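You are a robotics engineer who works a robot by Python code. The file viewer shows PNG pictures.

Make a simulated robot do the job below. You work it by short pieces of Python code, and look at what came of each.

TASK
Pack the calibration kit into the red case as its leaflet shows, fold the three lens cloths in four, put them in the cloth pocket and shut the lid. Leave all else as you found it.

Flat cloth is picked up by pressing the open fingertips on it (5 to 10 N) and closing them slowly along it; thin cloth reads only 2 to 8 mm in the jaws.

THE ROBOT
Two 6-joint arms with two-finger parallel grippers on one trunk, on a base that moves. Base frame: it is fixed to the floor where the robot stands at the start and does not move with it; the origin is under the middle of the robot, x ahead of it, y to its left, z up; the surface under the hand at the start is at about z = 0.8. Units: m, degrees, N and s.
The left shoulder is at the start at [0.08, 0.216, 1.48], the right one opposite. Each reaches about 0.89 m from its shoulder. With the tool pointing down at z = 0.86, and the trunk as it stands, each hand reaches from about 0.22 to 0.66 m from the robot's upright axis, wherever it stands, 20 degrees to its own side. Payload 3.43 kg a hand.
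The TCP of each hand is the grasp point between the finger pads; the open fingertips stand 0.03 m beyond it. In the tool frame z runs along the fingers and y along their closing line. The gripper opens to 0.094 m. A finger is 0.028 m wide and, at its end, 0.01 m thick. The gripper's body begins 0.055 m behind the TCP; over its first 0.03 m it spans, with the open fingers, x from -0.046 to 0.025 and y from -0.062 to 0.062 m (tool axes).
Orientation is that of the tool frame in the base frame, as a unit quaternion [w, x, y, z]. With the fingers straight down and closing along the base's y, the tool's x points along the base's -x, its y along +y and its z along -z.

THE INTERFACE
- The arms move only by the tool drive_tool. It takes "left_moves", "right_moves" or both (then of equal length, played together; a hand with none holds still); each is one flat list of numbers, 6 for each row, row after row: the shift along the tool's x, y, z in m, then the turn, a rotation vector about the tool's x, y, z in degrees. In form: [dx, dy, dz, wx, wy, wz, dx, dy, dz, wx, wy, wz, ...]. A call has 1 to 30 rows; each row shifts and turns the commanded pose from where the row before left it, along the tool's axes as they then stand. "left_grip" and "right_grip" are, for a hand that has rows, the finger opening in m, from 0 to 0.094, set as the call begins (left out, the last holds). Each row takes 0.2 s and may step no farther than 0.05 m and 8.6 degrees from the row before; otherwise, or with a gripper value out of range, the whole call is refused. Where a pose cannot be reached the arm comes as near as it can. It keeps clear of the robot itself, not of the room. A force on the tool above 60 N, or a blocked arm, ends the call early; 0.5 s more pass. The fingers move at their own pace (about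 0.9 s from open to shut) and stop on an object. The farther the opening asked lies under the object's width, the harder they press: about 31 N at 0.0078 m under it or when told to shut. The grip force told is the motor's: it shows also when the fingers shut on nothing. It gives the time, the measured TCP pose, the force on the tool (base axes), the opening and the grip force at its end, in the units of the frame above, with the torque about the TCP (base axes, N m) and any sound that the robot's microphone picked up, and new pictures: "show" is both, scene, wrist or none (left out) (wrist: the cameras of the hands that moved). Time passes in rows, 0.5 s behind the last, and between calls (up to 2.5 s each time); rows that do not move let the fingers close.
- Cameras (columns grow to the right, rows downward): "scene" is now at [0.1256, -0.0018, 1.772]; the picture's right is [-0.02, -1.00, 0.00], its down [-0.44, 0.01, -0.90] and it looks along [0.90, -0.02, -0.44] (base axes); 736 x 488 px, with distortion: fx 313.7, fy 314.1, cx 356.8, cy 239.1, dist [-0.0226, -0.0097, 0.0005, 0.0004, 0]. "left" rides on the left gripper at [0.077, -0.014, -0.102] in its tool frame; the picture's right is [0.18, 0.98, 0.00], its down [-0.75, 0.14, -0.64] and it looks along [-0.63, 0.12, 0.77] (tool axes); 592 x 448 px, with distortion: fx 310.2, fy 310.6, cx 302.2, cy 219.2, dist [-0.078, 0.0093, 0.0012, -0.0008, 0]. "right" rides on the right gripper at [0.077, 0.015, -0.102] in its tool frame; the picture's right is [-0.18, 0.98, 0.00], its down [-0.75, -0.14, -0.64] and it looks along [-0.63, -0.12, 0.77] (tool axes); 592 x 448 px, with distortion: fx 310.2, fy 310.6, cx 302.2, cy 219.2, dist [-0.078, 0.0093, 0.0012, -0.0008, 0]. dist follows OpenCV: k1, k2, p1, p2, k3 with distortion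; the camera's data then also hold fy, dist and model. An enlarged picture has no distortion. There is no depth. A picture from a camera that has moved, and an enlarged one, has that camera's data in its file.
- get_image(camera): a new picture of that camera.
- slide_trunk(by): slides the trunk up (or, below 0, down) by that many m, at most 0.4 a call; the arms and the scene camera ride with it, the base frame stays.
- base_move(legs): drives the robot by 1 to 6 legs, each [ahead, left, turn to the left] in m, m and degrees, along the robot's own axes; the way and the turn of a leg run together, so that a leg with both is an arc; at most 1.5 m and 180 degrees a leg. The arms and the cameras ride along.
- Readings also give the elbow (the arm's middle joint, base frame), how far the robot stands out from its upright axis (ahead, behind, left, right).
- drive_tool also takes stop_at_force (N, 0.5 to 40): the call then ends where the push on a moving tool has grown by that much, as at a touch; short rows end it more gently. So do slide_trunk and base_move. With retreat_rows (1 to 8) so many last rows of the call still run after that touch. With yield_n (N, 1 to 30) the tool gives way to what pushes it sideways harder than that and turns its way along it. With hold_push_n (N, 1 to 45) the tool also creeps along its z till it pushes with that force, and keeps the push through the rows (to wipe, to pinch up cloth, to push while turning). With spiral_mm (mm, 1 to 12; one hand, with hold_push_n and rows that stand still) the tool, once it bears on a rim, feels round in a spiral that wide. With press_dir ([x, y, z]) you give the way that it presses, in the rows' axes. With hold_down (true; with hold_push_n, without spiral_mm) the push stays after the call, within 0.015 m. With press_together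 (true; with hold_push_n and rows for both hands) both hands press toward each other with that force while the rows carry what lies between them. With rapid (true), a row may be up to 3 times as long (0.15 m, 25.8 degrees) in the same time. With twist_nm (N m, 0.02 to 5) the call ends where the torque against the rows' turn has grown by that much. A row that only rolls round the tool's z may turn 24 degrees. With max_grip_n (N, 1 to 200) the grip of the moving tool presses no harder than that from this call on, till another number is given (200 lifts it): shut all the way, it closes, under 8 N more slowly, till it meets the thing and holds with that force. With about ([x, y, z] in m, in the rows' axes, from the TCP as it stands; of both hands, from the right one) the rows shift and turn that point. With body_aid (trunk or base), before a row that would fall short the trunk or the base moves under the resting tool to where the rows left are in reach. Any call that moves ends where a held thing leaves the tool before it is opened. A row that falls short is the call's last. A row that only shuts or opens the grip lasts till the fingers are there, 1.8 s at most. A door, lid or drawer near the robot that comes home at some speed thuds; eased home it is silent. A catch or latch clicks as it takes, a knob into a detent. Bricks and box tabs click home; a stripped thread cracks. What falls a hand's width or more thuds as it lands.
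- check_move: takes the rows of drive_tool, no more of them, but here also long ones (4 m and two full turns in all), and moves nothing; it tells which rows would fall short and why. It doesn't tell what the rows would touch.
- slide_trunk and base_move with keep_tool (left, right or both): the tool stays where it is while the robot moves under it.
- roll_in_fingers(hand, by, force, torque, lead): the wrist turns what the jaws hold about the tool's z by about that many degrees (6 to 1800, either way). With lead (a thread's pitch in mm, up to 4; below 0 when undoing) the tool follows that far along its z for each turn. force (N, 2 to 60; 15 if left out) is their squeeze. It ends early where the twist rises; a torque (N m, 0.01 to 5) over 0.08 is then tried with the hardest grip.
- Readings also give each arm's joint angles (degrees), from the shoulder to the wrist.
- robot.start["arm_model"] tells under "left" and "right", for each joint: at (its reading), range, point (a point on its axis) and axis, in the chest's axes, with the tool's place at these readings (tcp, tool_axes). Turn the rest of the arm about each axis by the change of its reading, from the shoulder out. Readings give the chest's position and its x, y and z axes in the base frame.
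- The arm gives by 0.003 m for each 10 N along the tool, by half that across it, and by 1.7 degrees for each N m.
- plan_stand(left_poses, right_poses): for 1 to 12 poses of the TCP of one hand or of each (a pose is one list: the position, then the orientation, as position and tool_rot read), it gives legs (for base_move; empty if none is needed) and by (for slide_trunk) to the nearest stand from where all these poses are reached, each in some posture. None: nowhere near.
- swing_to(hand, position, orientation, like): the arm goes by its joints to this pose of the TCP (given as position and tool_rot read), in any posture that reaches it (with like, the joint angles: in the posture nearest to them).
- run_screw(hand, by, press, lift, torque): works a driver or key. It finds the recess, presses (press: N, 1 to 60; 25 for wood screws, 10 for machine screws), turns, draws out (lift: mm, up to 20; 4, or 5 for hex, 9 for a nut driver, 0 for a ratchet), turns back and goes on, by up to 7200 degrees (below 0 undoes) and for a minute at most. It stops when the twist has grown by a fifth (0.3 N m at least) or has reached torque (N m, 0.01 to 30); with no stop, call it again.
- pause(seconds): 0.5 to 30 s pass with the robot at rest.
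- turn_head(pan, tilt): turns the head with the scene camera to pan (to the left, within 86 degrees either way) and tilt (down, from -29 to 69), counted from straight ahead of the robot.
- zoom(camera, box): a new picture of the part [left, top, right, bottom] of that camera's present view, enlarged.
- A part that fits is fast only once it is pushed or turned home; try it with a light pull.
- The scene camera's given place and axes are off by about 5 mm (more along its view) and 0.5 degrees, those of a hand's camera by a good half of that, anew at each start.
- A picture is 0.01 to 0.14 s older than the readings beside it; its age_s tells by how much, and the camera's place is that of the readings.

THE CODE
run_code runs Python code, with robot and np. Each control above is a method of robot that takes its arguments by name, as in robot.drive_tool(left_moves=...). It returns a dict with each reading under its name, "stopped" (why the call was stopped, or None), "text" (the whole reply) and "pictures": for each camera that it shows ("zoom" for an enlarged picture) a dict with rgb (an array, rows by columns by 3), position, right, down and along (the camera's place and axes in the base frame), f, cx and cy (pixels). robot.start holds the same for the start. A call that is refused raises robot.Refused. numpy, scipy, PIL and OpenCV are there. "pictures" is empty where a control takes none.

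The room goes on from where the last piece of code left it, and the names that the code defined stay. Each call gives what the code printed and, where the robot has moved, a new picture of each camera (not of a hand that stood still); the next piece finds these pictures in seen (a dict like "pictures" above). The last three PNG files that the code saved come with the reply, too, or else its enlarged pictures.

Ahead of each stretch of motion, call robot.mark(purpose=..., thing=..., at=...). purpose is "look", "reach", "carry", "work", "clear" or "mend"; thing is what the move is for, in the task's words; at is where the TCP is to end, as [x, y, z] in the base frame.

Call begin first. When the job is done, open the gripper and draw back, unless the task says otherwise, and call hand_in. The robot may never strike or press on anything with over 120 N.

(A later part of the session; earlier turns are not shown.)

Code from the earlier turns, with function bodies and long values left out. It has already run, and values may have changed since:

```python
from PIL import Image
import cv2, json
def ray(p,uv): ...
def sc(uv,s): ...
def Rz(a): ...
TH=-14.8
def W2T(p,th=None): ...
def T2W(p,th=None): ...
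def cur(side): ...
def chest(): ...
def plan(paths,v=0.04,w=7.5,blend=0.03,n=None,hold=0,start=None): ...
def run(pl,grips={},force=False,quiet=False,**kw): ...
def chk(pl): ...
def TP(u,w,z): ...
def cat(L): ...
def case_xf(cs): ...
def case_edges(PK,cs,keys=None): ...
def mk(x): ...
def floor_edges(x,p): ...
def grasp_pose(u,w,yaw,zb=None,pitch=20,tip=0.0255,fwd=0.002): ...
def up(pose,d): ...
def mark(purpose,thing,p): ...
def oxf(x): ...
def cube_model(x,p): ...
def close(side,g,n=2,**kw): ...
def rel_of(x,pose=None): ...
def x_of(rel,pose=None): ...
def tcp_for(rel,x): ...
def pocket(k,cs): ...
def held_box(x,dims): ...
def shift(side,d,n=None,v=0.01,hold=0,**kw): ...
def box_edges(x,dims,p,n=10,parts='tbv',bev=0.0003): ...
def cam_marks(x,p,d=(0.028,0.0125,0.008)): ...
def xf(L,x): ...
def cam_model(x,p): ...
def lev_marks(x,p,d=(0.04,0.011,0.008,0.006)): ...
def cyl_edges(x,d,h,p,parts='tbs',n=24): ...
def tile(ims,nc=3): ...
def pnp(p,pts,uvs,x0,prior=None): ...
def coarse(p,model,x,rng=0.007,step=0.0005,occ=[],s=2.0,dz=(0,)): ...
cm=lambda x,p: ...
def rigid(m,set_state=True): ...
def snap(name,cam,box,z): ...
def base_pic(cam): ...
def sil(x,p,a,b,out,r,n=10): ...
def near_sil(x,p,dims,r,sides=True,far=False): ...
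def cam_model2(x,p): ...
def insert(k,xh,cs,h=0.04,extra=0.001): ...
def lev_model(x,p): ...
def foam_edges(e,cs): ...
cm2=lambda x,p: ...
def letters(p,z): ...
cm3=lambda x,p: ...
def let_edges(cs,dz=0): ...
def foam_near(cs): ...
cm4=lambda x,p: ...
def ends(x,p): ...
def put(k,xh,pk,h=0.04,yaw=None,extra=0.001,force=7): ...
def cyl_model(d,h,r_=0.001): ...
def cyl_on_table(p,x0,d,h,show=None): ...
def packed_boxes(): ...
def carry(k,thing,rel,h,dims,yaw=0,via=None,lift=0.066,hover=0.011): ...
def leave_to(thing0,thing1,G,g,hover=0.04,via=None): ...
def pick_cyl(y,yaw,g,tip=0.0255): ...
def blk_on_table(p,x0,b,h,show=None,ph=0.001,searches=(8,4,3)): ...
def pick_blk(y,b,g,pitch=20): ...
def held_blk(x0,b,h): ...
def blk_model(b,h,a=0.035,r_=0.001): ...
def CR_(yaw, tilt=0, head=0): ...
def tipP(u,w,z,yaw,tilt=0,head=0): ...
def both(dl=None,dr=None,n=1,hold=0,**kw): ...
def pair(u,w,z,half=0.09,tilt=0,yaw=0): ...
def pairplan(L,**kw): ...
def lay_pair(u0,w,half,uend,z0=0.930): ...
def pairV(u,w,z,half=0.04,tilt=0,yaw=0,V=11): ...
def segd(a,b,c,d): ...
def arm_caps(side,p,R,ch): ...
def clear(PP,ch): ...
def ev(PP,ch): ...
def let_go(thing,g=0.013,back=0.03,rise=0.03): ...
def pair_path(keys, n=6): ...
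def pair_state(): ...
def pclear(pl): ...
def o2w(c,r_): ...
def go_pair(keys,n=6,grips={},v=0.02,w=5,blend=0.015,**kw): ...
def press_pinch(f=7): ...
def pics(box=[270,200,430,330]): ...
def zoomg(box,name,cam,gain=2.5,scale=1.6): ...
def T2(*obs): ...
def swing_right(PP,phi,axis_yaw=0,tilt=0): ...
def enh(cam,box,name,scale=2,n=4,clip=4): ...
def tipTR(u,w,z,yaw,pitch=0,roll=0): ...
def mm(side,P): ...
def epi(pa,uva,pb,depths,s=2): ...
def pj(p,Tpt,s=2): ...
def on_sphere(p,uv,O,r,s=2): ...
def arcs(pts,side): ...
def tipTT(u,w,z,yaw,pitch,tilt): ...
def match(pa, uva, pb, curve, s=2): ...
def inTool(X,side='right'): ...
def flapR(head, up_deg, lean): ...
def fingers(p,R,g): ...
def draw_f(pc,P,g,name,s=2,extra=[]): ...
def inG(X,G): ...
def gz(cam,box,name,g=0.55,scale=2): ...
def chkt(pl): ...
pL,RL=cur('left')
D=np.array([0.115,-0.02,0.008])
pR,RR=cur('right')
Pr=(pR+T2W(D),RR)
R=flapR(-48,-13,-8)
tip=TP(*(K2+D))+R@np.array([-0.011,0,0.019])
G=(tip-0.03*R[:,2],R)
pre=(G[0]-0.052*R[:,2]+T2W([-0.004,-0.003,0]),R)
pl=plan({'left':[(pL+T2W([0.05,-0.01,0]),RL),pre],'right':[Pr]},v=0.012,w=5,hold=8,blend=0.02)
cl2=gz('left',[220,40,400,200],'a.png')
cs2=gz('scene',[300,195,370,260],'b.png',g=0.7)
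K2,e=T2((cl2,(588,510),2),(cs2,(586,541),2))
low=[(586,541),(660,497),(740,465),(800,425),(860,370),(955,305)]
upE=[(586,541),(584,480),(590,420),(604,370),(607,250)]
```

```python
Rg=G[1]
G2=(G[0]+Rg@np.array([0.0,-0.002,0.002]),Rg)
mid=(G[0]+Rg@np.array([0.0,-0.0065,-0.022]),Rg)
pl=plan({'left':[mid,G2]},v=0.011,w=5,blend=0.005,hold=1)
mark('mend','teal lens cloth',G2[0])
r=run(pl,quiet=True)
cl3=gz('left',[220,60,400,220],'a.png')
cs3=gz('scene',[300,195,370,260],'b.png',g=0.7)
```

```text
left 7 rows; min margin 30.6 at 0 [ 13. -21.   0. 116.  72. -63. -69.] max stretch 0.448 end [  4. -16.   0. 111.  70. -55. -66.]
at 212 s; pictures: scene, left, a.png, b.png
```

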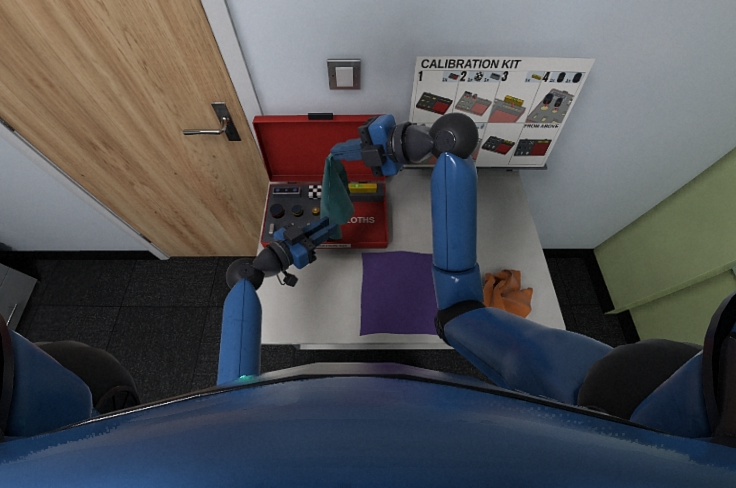

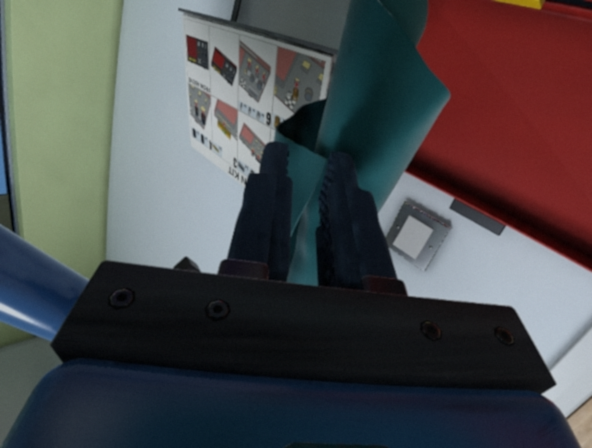

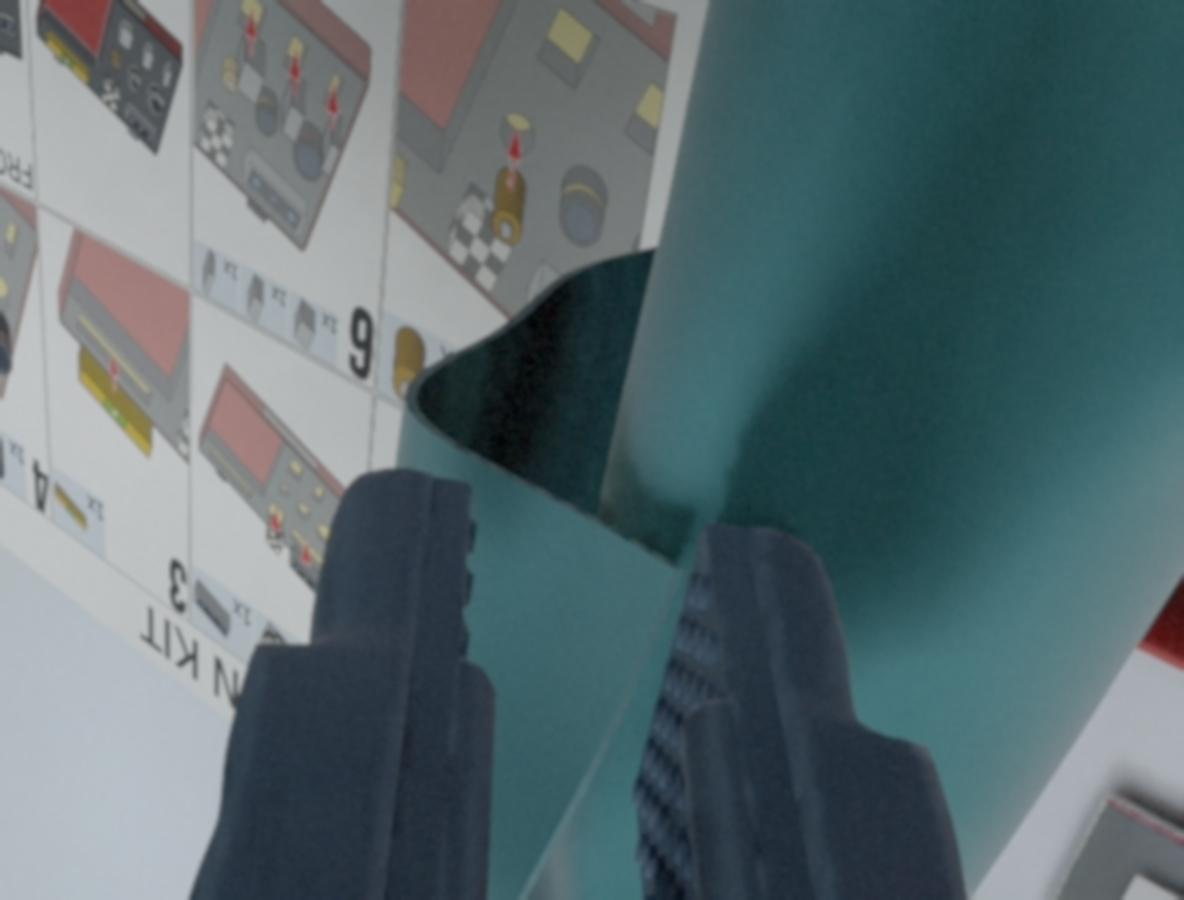

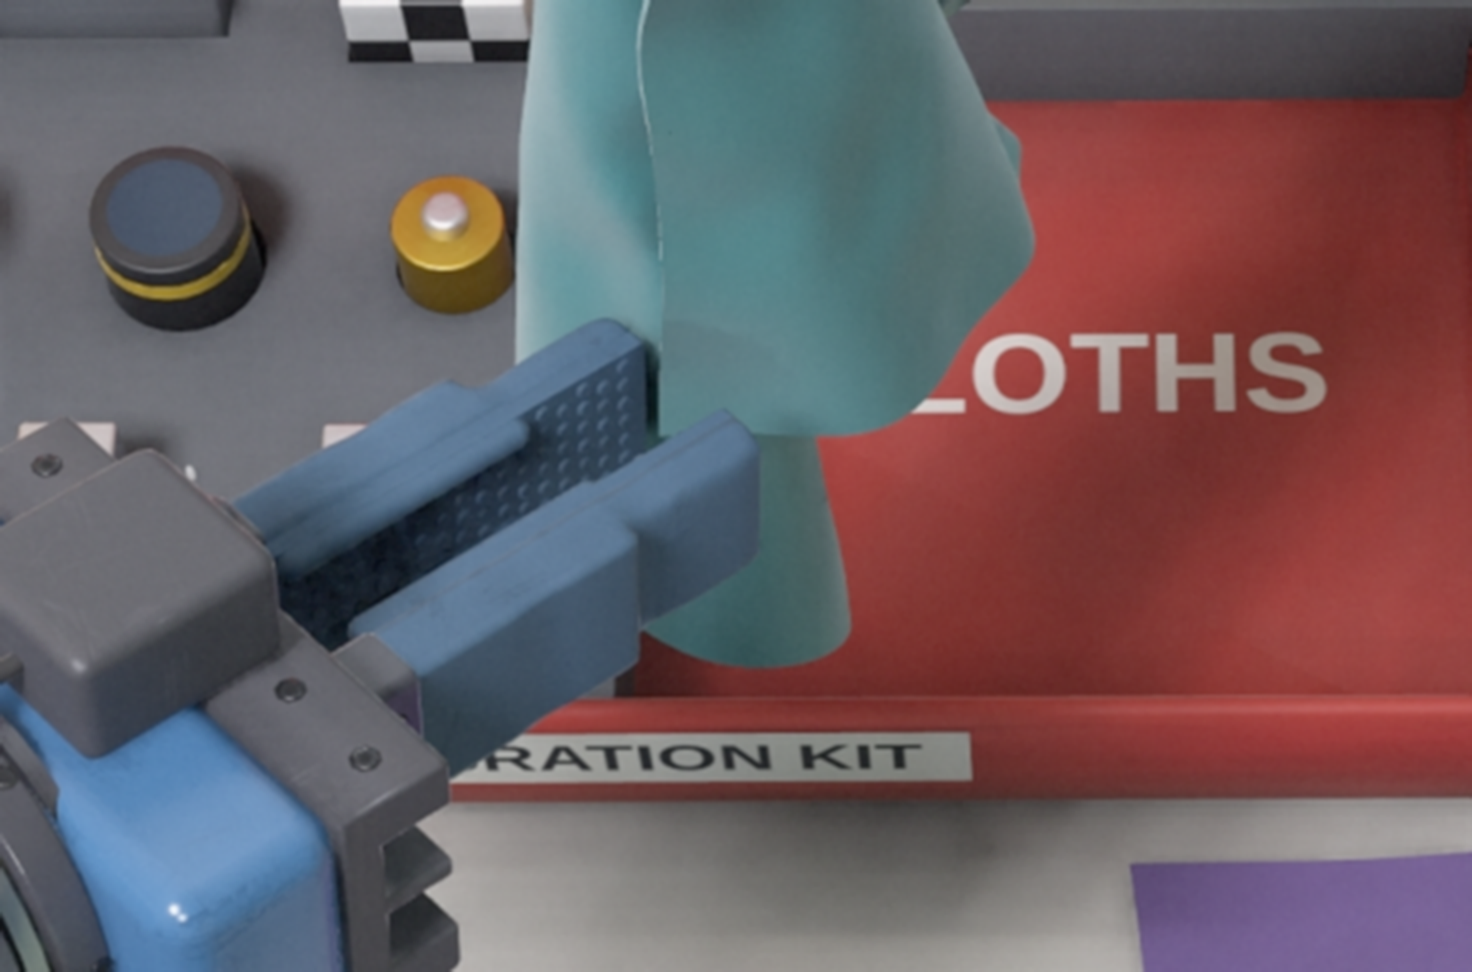

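```python
pL,RL=cur('left')
back=(pL-0.036*RL[:,2],RL)
Rh=flapR(-48,-13,-8)
tipH=TP(0.652-0.017,0.295+0.018,1.118)
Hp=(tipH-0.03*Rh[:,2],Rh)
pl=plan({'left':[back,Hp]},v=0.016,w=5,blend=0.02,hold=6)
chk(pl);print(clear((Hp,cur('right')),chest()))
mark('mend','teal lens cloth',Hp[0])
r=run(pl,grips={'left':0.012})
```

```text
every row is in reach
(np.float64(0.19586656617387121), 'bo-bo')
left 15 rows; min margin 18.8 at 8 [ 10. -17.   0. 128.  65. -66. -52.] max stretch 0.445 end [ 10. -17.   0. 128.  65. -66. -52.]
t 217.0 stopped: None
left T [0.6161 0.3348 1.1249] yaw -46.3 pitch 74.7 roll -7.8 F [0.8, -0.6, -0.1] Tq [-0.05, 0.15, -0.21] w 0.0119 gf 0.1 q [10.2, -17.2, 0.0, 128.2, 64.6, -66.7, -52.0]
base [0.2221, 0.1743, -14.9] chest [0.221, 0.1752, 1.4494] out [0.58, 0.38, 0.35, 0.35]
  > left joints allow a turn about the tool's z of: [120.0, -220.0]
at 217 s; pictures: scene, left
```

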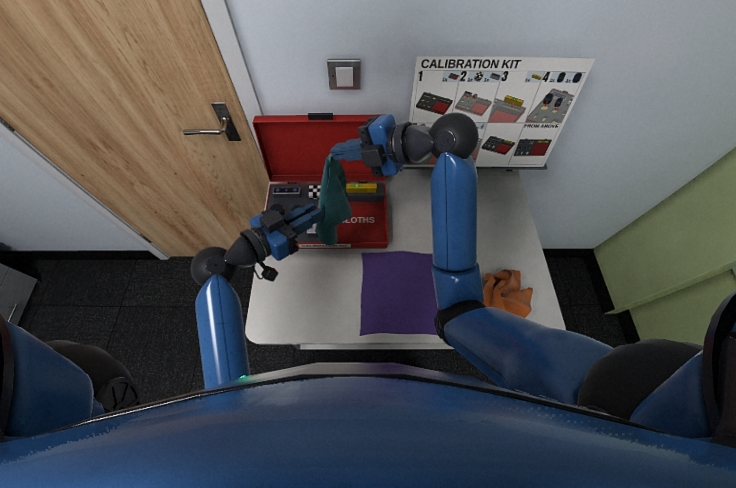

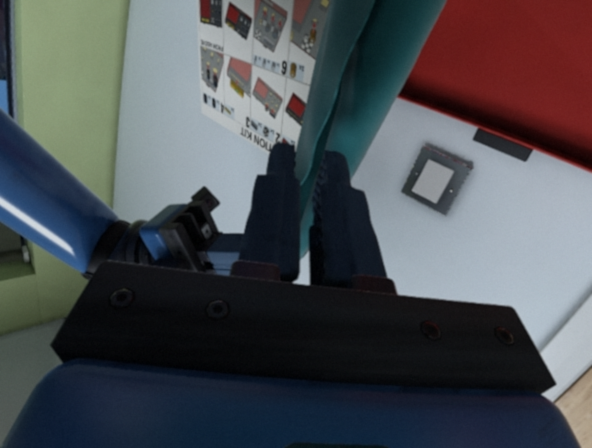

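```python
cl2=gz('left',[200,0,420,220],'a.png')
cs2=gz('scene',[290,160,380,255],'b.png',g=0.7)
```

```text
at 220 s; pictures: a.png, b.png
```

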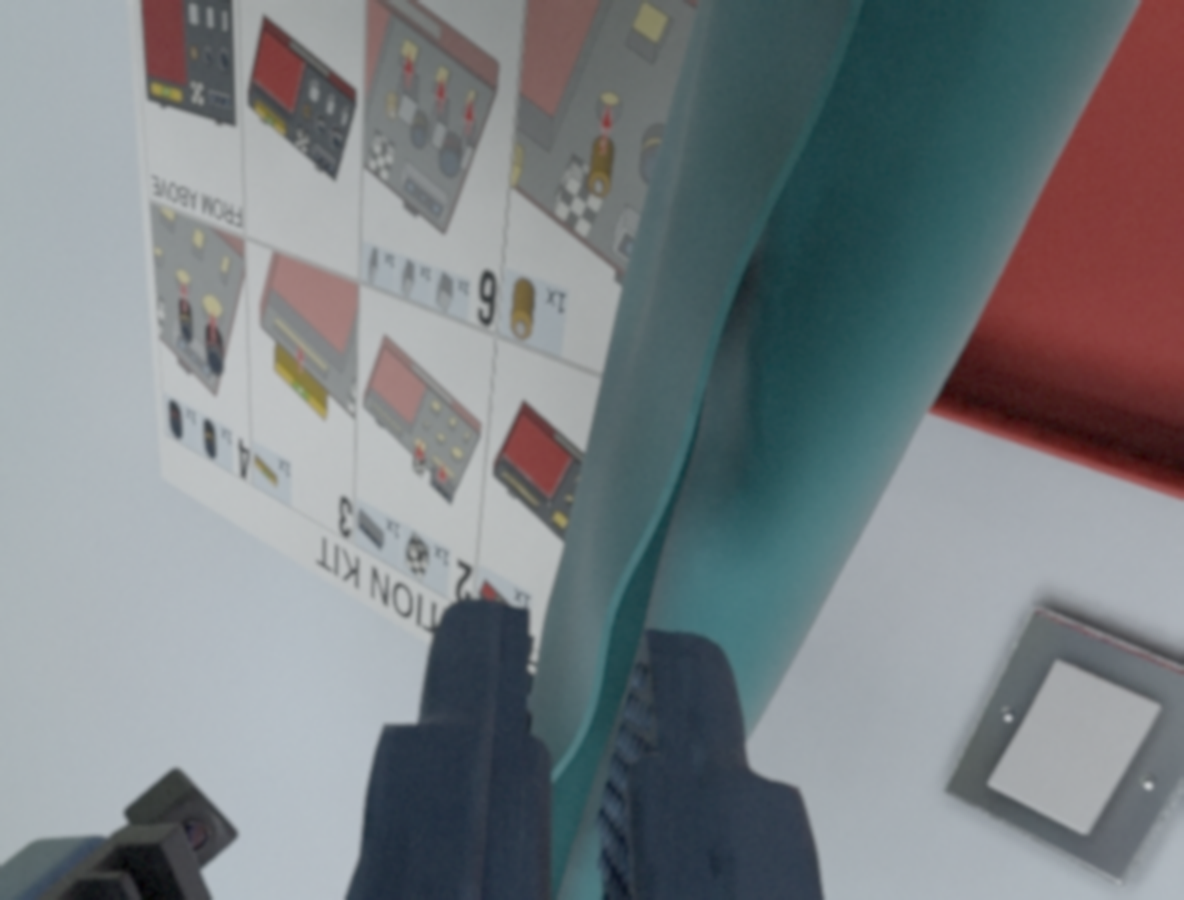

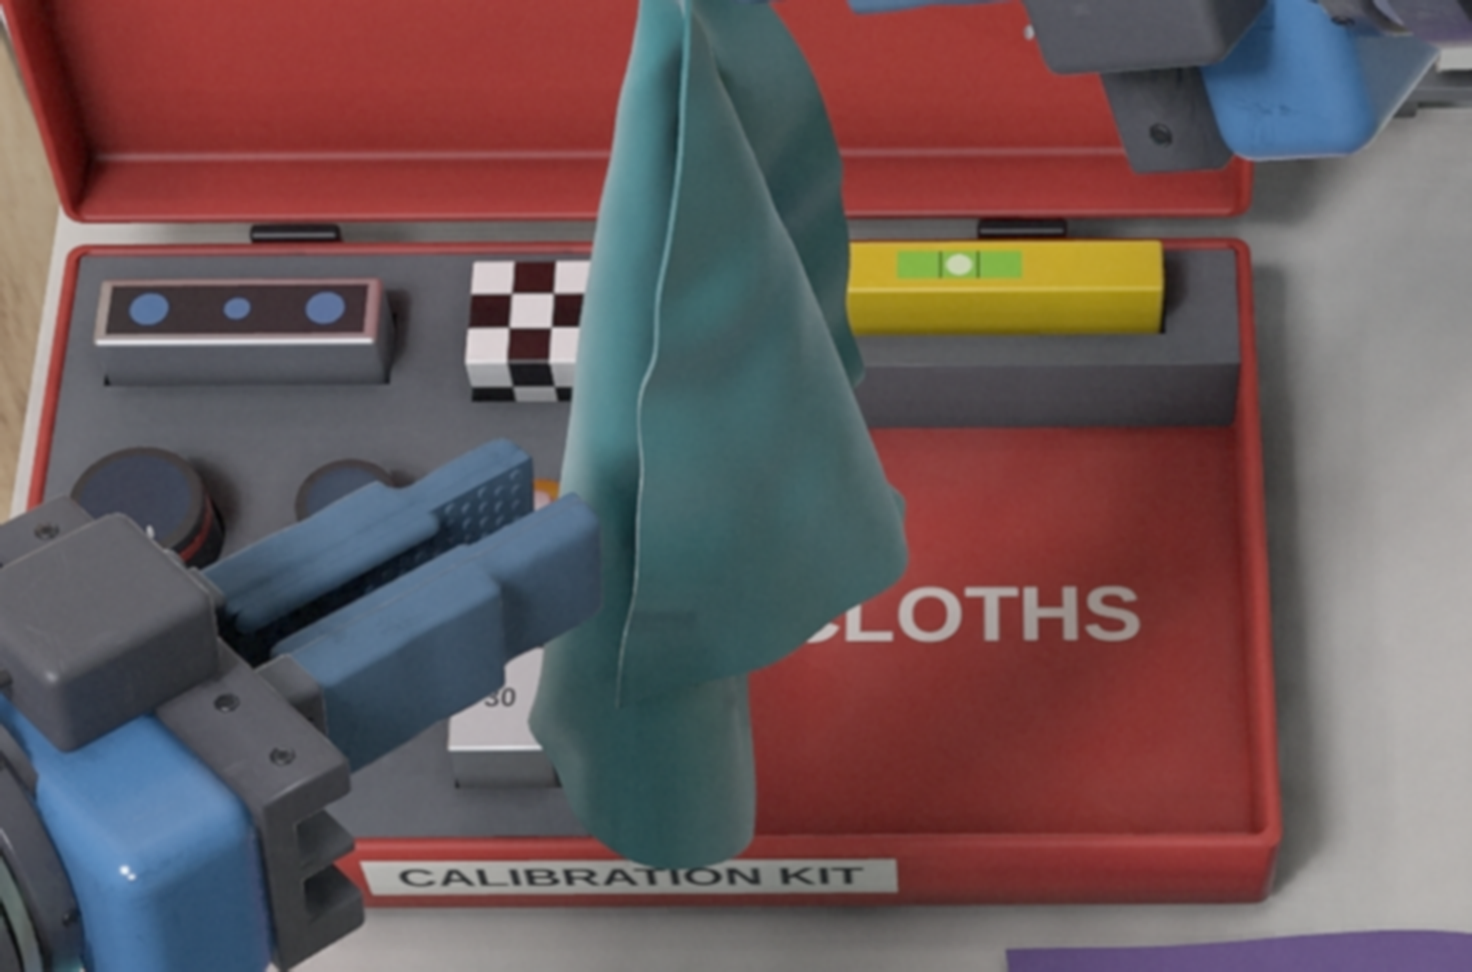

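```python
def slices(views,zs,ur,wr,res=0.0004,name='c.png'):
    ims=[]
    for z in zs:
        im=np.full((int((ur[1]-ur[0])/res),int((wr[1]-wr[0])/res),3),30,np.uint8)
        for x in np.arange(np.ceil(ur[0]*100)/100,ur[1],0.01):
            r_=int((ur[1]-x)/res);cv2.line(im,(0,r_),(2000,r_),(60,60,60),1);cv2.putText(im,'%.2f'%x,(0,r_),0,0.35,(200,200,0),1)
        for y in np.arange(np.ceil(wr[0]*100)/100,wr[1],0.01):
            c=int((wr[1]-y)/res);cv2.line(im,(c,0),(c,2000),(60,60,60),1)
            if round(y*100)%2==0: cv2.putText(im,'%.2f'%y,(c-12,10),0,0.35,(200,200,0),1)
        for pc,curve,col in views:
            C=np.array(curve,float);P=[]
            for a,b in zip(C[:-1],C[1:]):
                for t in np.linspace(0,1,12):
                    v=ray(pc,sc(a+(b-a)*t,2))[0];d=(z-pc['position'][2])/v[2]
                    if 0<d<1.2:
                        X=W2T(pc['position']+d*v);P.append(((wr[1]-X[1])/res,(ur[1]-X[0])/res))
            if len(P)>1: cv2.polylines(im,[np.array(P).astype(np.int32)],False,col,1,cv2.LINE_AA)
        cv2.putText(im,'z %.3f'%z,(150,30),0,0.6,(255,255,255),1);ims.append(im)
    n=len(ims);k=(n+1)//2
    ims+= [np.zeros_like(ims[0])]*(2*k-n)
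    Image.fromarray(np.vstack([np.hstack(ims[:k]),np.hstack(ims[k:])])).save(name)
eL=[(865,0),(830,90),(780,190),(735,285),(700,390),(680,470),(660,520),(615,600),(600,690),(575,745),(553,780)]
eS=[(620,707),(620,680),(632,640),(636,540),(643,470),(640,400),(655,360),(665,250),(680,150),(686,0)]
V=[(cl2,eL,(255,80,80)),(cs2,eS,(255,160,80)),
   (cl2,[(700,410),(670,530),(645,630),(600,790),(560,895)],(80,160,255)),
   (cl2,[(1140,0),(1040,190),(930,410),(830,600),(750,730)],(80,160,255)),
   (cs2,[(640,0),(612,150),(585,300),(560,480),(545,640),(530,720)],(80,255,160)),
   (cl2,[(700,0),(660,160),(610,350),(570,520),(535,700)],(200,100,255)),
   (cs2,[(695,0),(740,120),(800,260),(860,420),(905,550)],(255,100,200))]
slices(V,[1.15,1.13,1.11,1.09,1.07,1.05],(0.61,0.73),(0.23,0.35),res=0.0003)
for uv in eL: print(uv,match(cl2,uv,cs2,eS)[:2])
```

```text
(865, 0) (array([0.6525, 0.307 , 1.0354]), np.float64(0.0))
(830, 90) (array([0.6542, 0.3053, 1.0438]), np.float64(0.1))
(780, 190) (array([0.6531, 0.304 , 1.0546]), np.float64(0.1))
(735, 285) (array([0.652 , 0.3029, 1.0655]), np.float64(0.2))
(700, 390) (array([0.6546, 0.3013, 1.078 ]), np.float64(0.1))
(680, 470) (array([0.6579, 0.2998, 1.0881]), np.float64(0.1))
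(660, 520) (array([0.6588, 0.2987, 1.0952]), np.float64(0.1))
(615, 600) (array([0.657 , 0.2971, 1.1074]), np.float64(0.1))
(600, 690) (array([0.6618, 0.2964, 1.1216]), np.float64(0.1))
(575, 745) (array([0.6648, 0.2929, 1.1324]), np.float64(0.0))
(553, 780) (array([0.6641, 0.2916, 1.1393]), np.float64(0.0))
at 220 s; pictures: c.png
```

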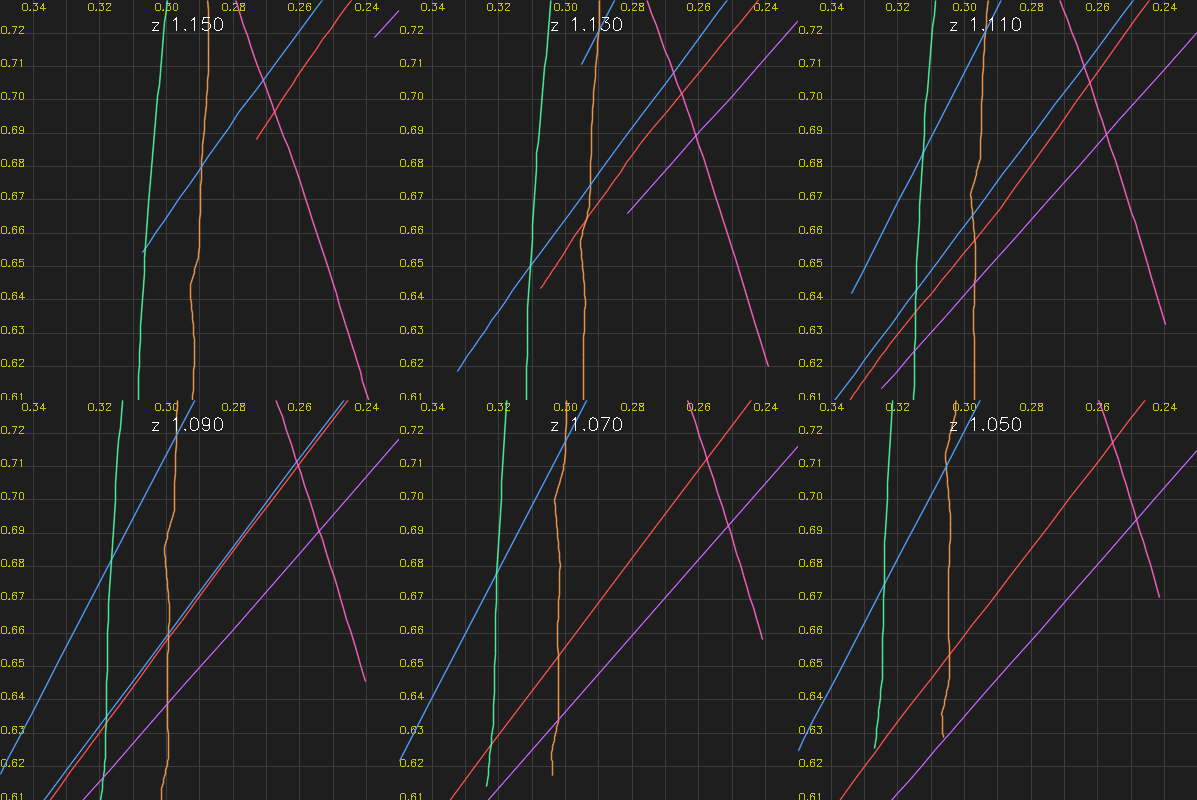

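```python
def edgeR(head,ed):
    ed=np.array(ed,float);ed/=np.linalg.norm(ed)
    h=np.array([np.cos(np.radians(head)),np.sin(np.radians(head)),0.]);z=h.copy();z[2]=-(h@ed)/ed[2];z/=np.linalg.norm(z)
    x=-ed;y=np.cross(z,x)
    return Rz(TH)@np.c_[x,y,z]
E=np.array([0.6598,0.2962,1.117]);ed=[0.2,-0.15,0.97]
Re=edgeR(-32,ed);g=0.018
print(W2T(TP(0,0,0)+Re[:,1]))
tip=TP(*E)+Re@np.array([0,-(g/2-0.002),-0.010])
P0=(tip-0.03*Re[:,2],Re)
pl=plan({'left':[P0]},v=0.012,w=4,hold=2);chk(pl)
mark('mend','teal lens cloth',P0[0])
r=run(pl,grips={'left':g})
cl2=gz('left',[250,80,380,210],'a.png')
cs2=gz('scene',[305,175,365,235],'b.png',g=0.7)
```

```text
[0.5343 0.8451 0.0205]
every row is in reach
left 8 rows; min margin 14.1 at 5 [ -7. -22.   0. 133.  37. -43. -37.] max stretch 0.362 end [ -7. -22.   0. 133.  37. -43. -37.]
t 224.5 stopped: None
left T [0.6232 0.3111 1.1269] yaw -32.3 pitch 75.9 roll 1.0 F [0.8, -0.1, 1.0] Tq [0.11, 0.22, -0.13] w 0.0178 gf 0.1 q [-6.9, -22.3, 0.0, 132.8, 37.6, -42.4, -37.1]
base [0.2221, 0.1743, -14.9] chest [0.2211, 0.1752, 1.4494] out [0.58, 0.38, 0.35, 0.35]
  > left joints allow a turn about the tool's z of: [130.0, -210.0]
at 225 s; pictures: scene, left, a.png, b.png
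```

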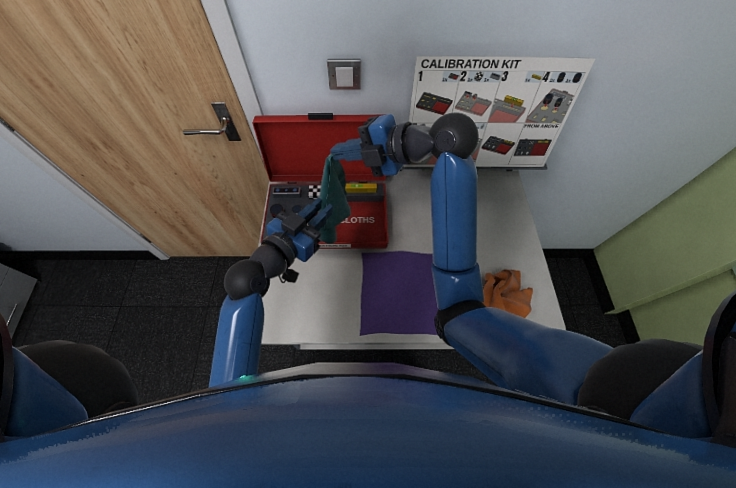

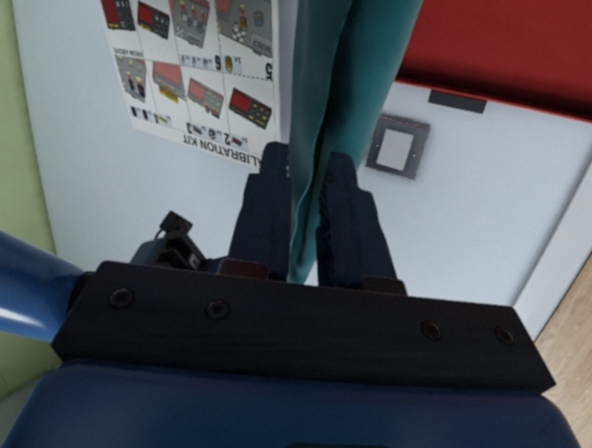

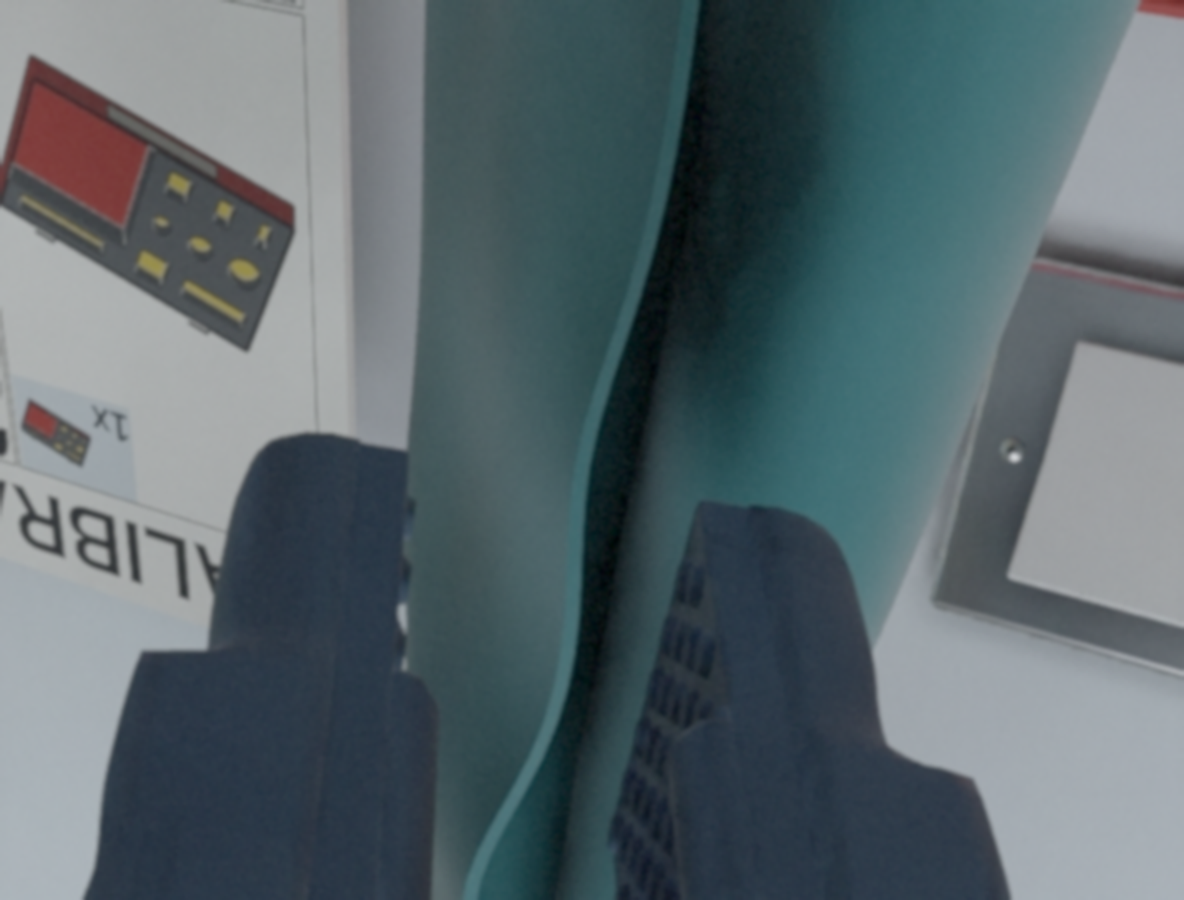

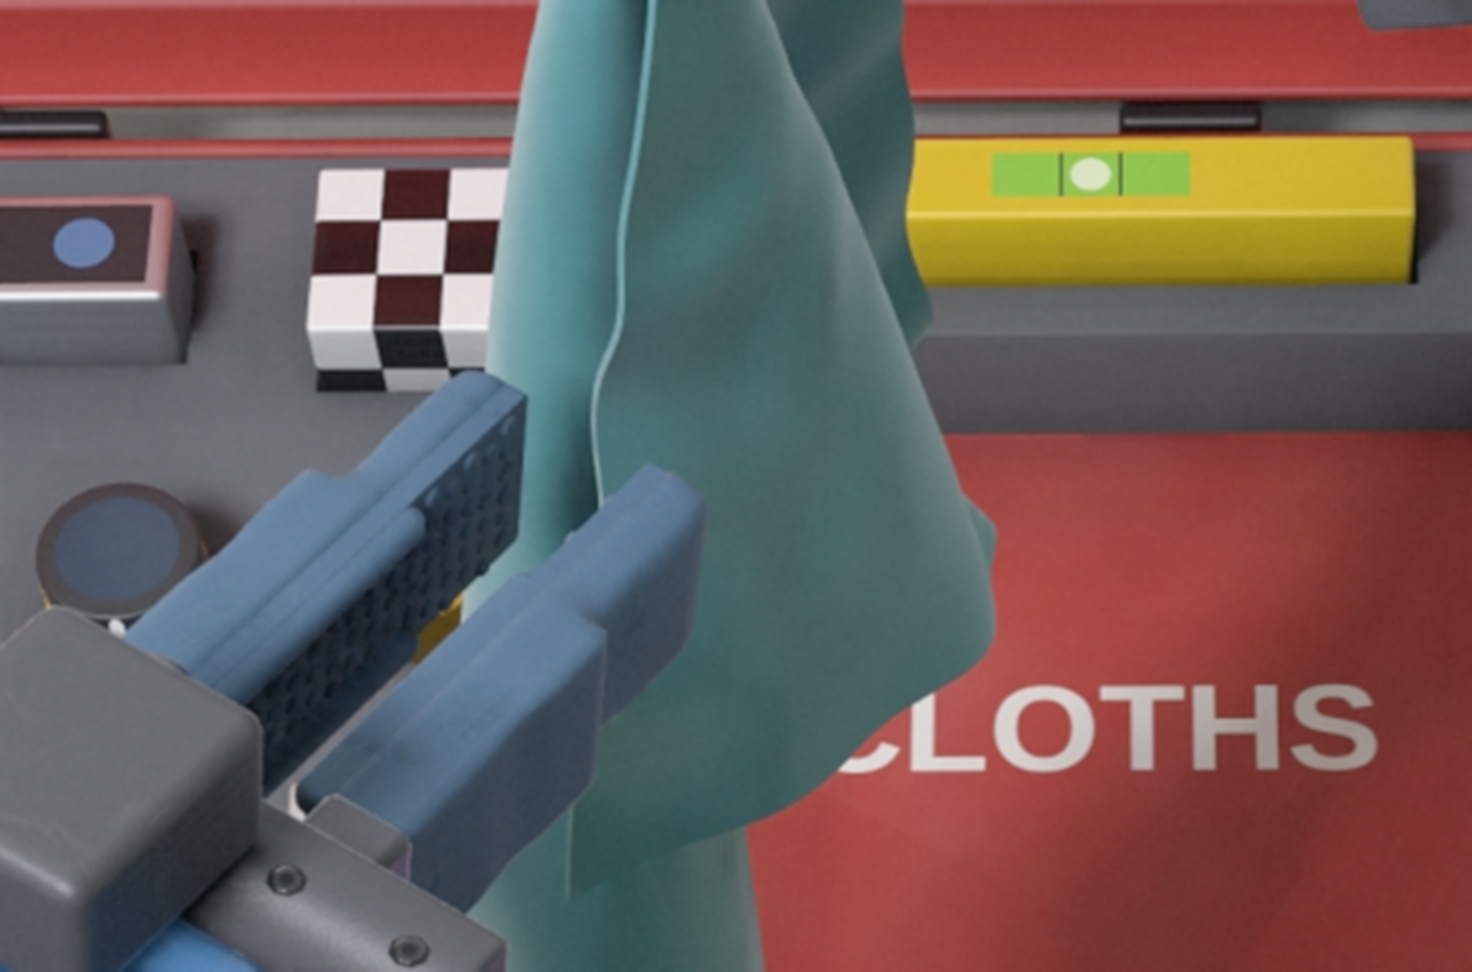

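```python
def toolpt(pc,uv,side,axis,val,s=2):
    p,R=cur(side);o=R.T@(pc['position']-p);v=R.T@ray(pc,sc(uv,s))[0]
    return (o+v*(val-o[axis])/v[axis]).round(4)
for uv in((700,502),(610,835),(408,452),(850,570)): print('finger',uv,toolpt(cl2,uv,'left',2,0.03))
eS=[(572,900),(572,810),(603,505),(594,410),(602,370),(620,330),(620,240),(638,110),(655,0)]
for uv in((690,10),(665,190),(625,320),(585,450),(575,590),(560,690),(520,790),(480,865)):
    m=match(cl2,uv,cs2,eS);print(uv,m[0],m[1],inTool(m[0],'left'))
for uv in((660,350),(620,540),(580,740)): print('tube silhouette',toolpt(cl2,uv,'left',2,0.052))
```

```text
finger (700, 502) [0.0136 0.0097 0.03  ]
finger (610, 835) [-0.0151  0.0097  0.03  ]
finger (408, 452) [ 0.0137 -0.0105  0.03  ]
finger (850, 570) [0.0104 0.0213 0.03  ]
(690, 10) [0.6489 0.2994 1.0766] 0.1 [0.0419 0.0029 0.0394]
(665, 190) [0.6523 0.298  1.0875] 0.2 [0.0305 0.0037 0.0403]
(625, 320) [0.6539 0.2963 1.0966] 0.1 [0.0212 0.0033 0.0402]
(585, 450) [0.653  0.2952 1.1057] 0.2 [0.0123 0.002  0.0378]
(575, 590) [0.6565 0.2947 1.1168] 0.1 [0.0008 0.0038 0.0383]
(560, 690) [0.6577 0.2945 1.1251] 0.0 [-0.0075  0.0043  0.0373]
(520, 790) [0.6573 0.2927 1.1339] 0.0 [-0.0162  0.0028  0.0358]
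(480, 865) [0.6535 0.2921 1.1394] 0.1 [-0.0209  0.0004  0.0316]
tube silhouette [0.0145 0.008  0.052 ]
tube silhouette [-0.0018  0.0085  0.052 ]
tube silhouette [-0.0213  0.0093  0.052 ]
at 225 s; pictures: none, as the robot has not moved
```

```python
pL,RL=cur('left')
W=[(pL+RL@np.array(d),RL) for d in([0,-0.004,0.004],[0,-0.0042,0.013],[0,-0.010,0.021],[0,-0.0125,0.029])]
pl={'left':W+[W[-1]]}
mark('mend','teal lens cloth',W[-1][0])
r=run(pl,quiet=True)
cl2=gz('left',[220,60,400,240],'a.png')
cs2=gz('scene',[305,175,375,245],'b.png',g=0.7)
```

```text
left 5 rows; min margin 14.6 at 0 [ -8. -22.   0. 132.  36. -42. -36.] max stretch 0.361 end [-13. -19.   0. 129.  30. -39. -30.]
at 227 s; pictures: scene, left, a.png, b.png
```

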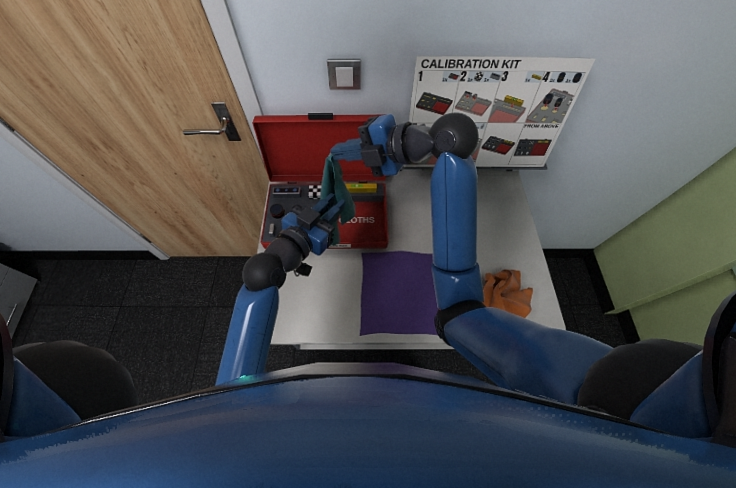

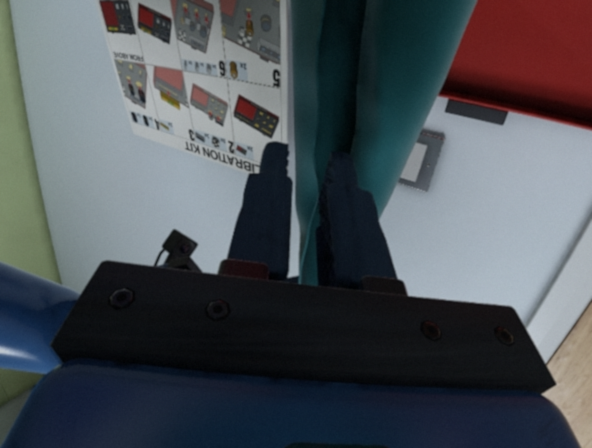

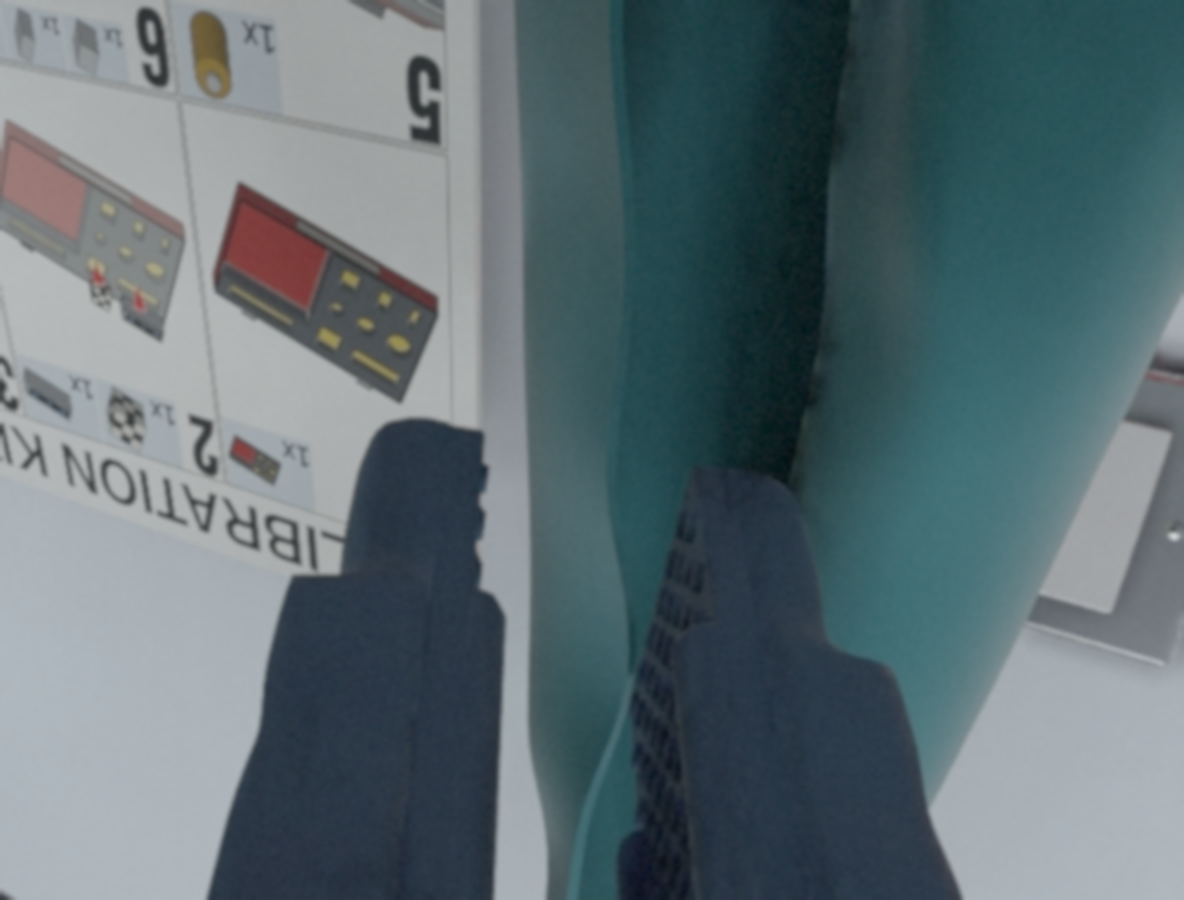

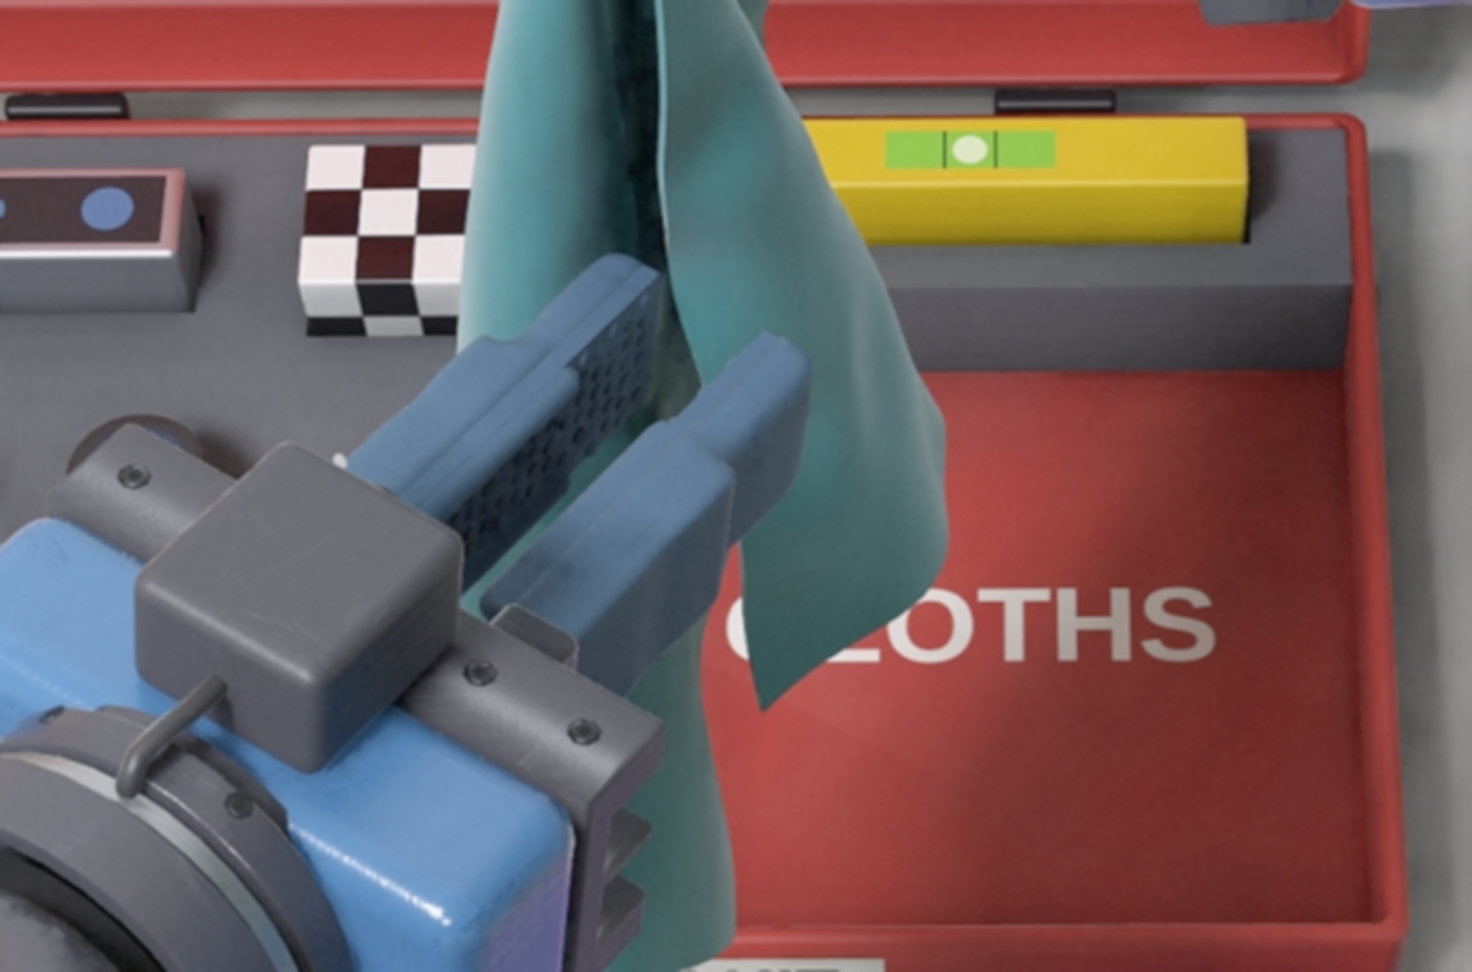

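```python
eS=[(657,0),(660,200),(675,300),(700,385),(742,545),(750,650),(762,710)]
for uv in((617,5),(625,250),(610,480),(622,580),(632,680),(595,780),(570,890)):
    m=match(cl2,uv,cs2,eS);print(uv,m,inTool(m[0],'left'))
v=ray(cs2,sc((762,710),2))[0]
for z in(1.03,1.02,1.01):
    X=W2T(cs2['position']+v*(z-cs2['position'][2])/v[2]);print(X.round(4),inTool(X,'left'))
```

```text
(617, 5) (array([0.6617, 0.2671, 1.0621]), np.float64(0.1), array([742., 545.])) [ 0.0489 -0.0048  0.041 ]
(625, 250) (array([0.6653, 0.2698, 1.0814]), np.float64(0.1), array([721., 465.])) [ 0.0299 -0.0003  0.0379]
(610, 480) (array([0.6667, 0.2718, 1.1026]), np.float64(0.1), array([700., 385.])) [0.0094 0.0026 0.0328]
(622, 580) (array([0.6695, 0.2737, 1.1128]), np.float64(0.1), array([685., 334.])) [-0.0008  0.0059  0.0317]
(632, 680) (array([0.673 , 0.2753, 1.1241]), np.float64(0.0), array([671., 275.])) [-0.0122  0.0093  0.0309]
(595, 780) (array([0.6691, 0.2749, 1.1348]), np.float64(0.0), array([668., 255.])) [-0.0218  0.0071  0.0252]
(570, 890) (array([0.6679, 0.275 , 1.148 ]), np.float64(0.0), array([662., 210.])) [-0.0343  0.0068  0.021 ]
[0.6481 0.2651 1.03  ] [ 0.0824 -0.0145  0.0388]
[0.6539 0.2657 1.02  ] [ 0.0911 -0.011   0.0457]
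[0.6597 0.2663 1.01  ] [ 0.0997 -0.0076  0.0526]
at 227 s; pictures: none, as the robot has not moved
```

```python
pL,RL=cur('left')
W=[(pL+RL@np.array(d),RL) for d in([0.003,0.005,0.0],[0.008,0.009,0.0])]
pl={'left':W+[W[-1]]*2}
mark('mend','teal lens cloth',W[-1][0])
r=run(pl,quiet=True)
cl2=gz('left',[220,20,400,240],'a.png')
cs2=gz('scene',[305,175,375,245],'b.png',g=0.7)
```

```text
left 4 rows; min margin 18.5 at 0 [-12. -19.   0. 129.  32. -40. -32.] max stretch 0.368 end [-11. -19.   0. 128.  34. -39. -34.]
at 229 s; pictures: scene, left, a.png, b.png
```

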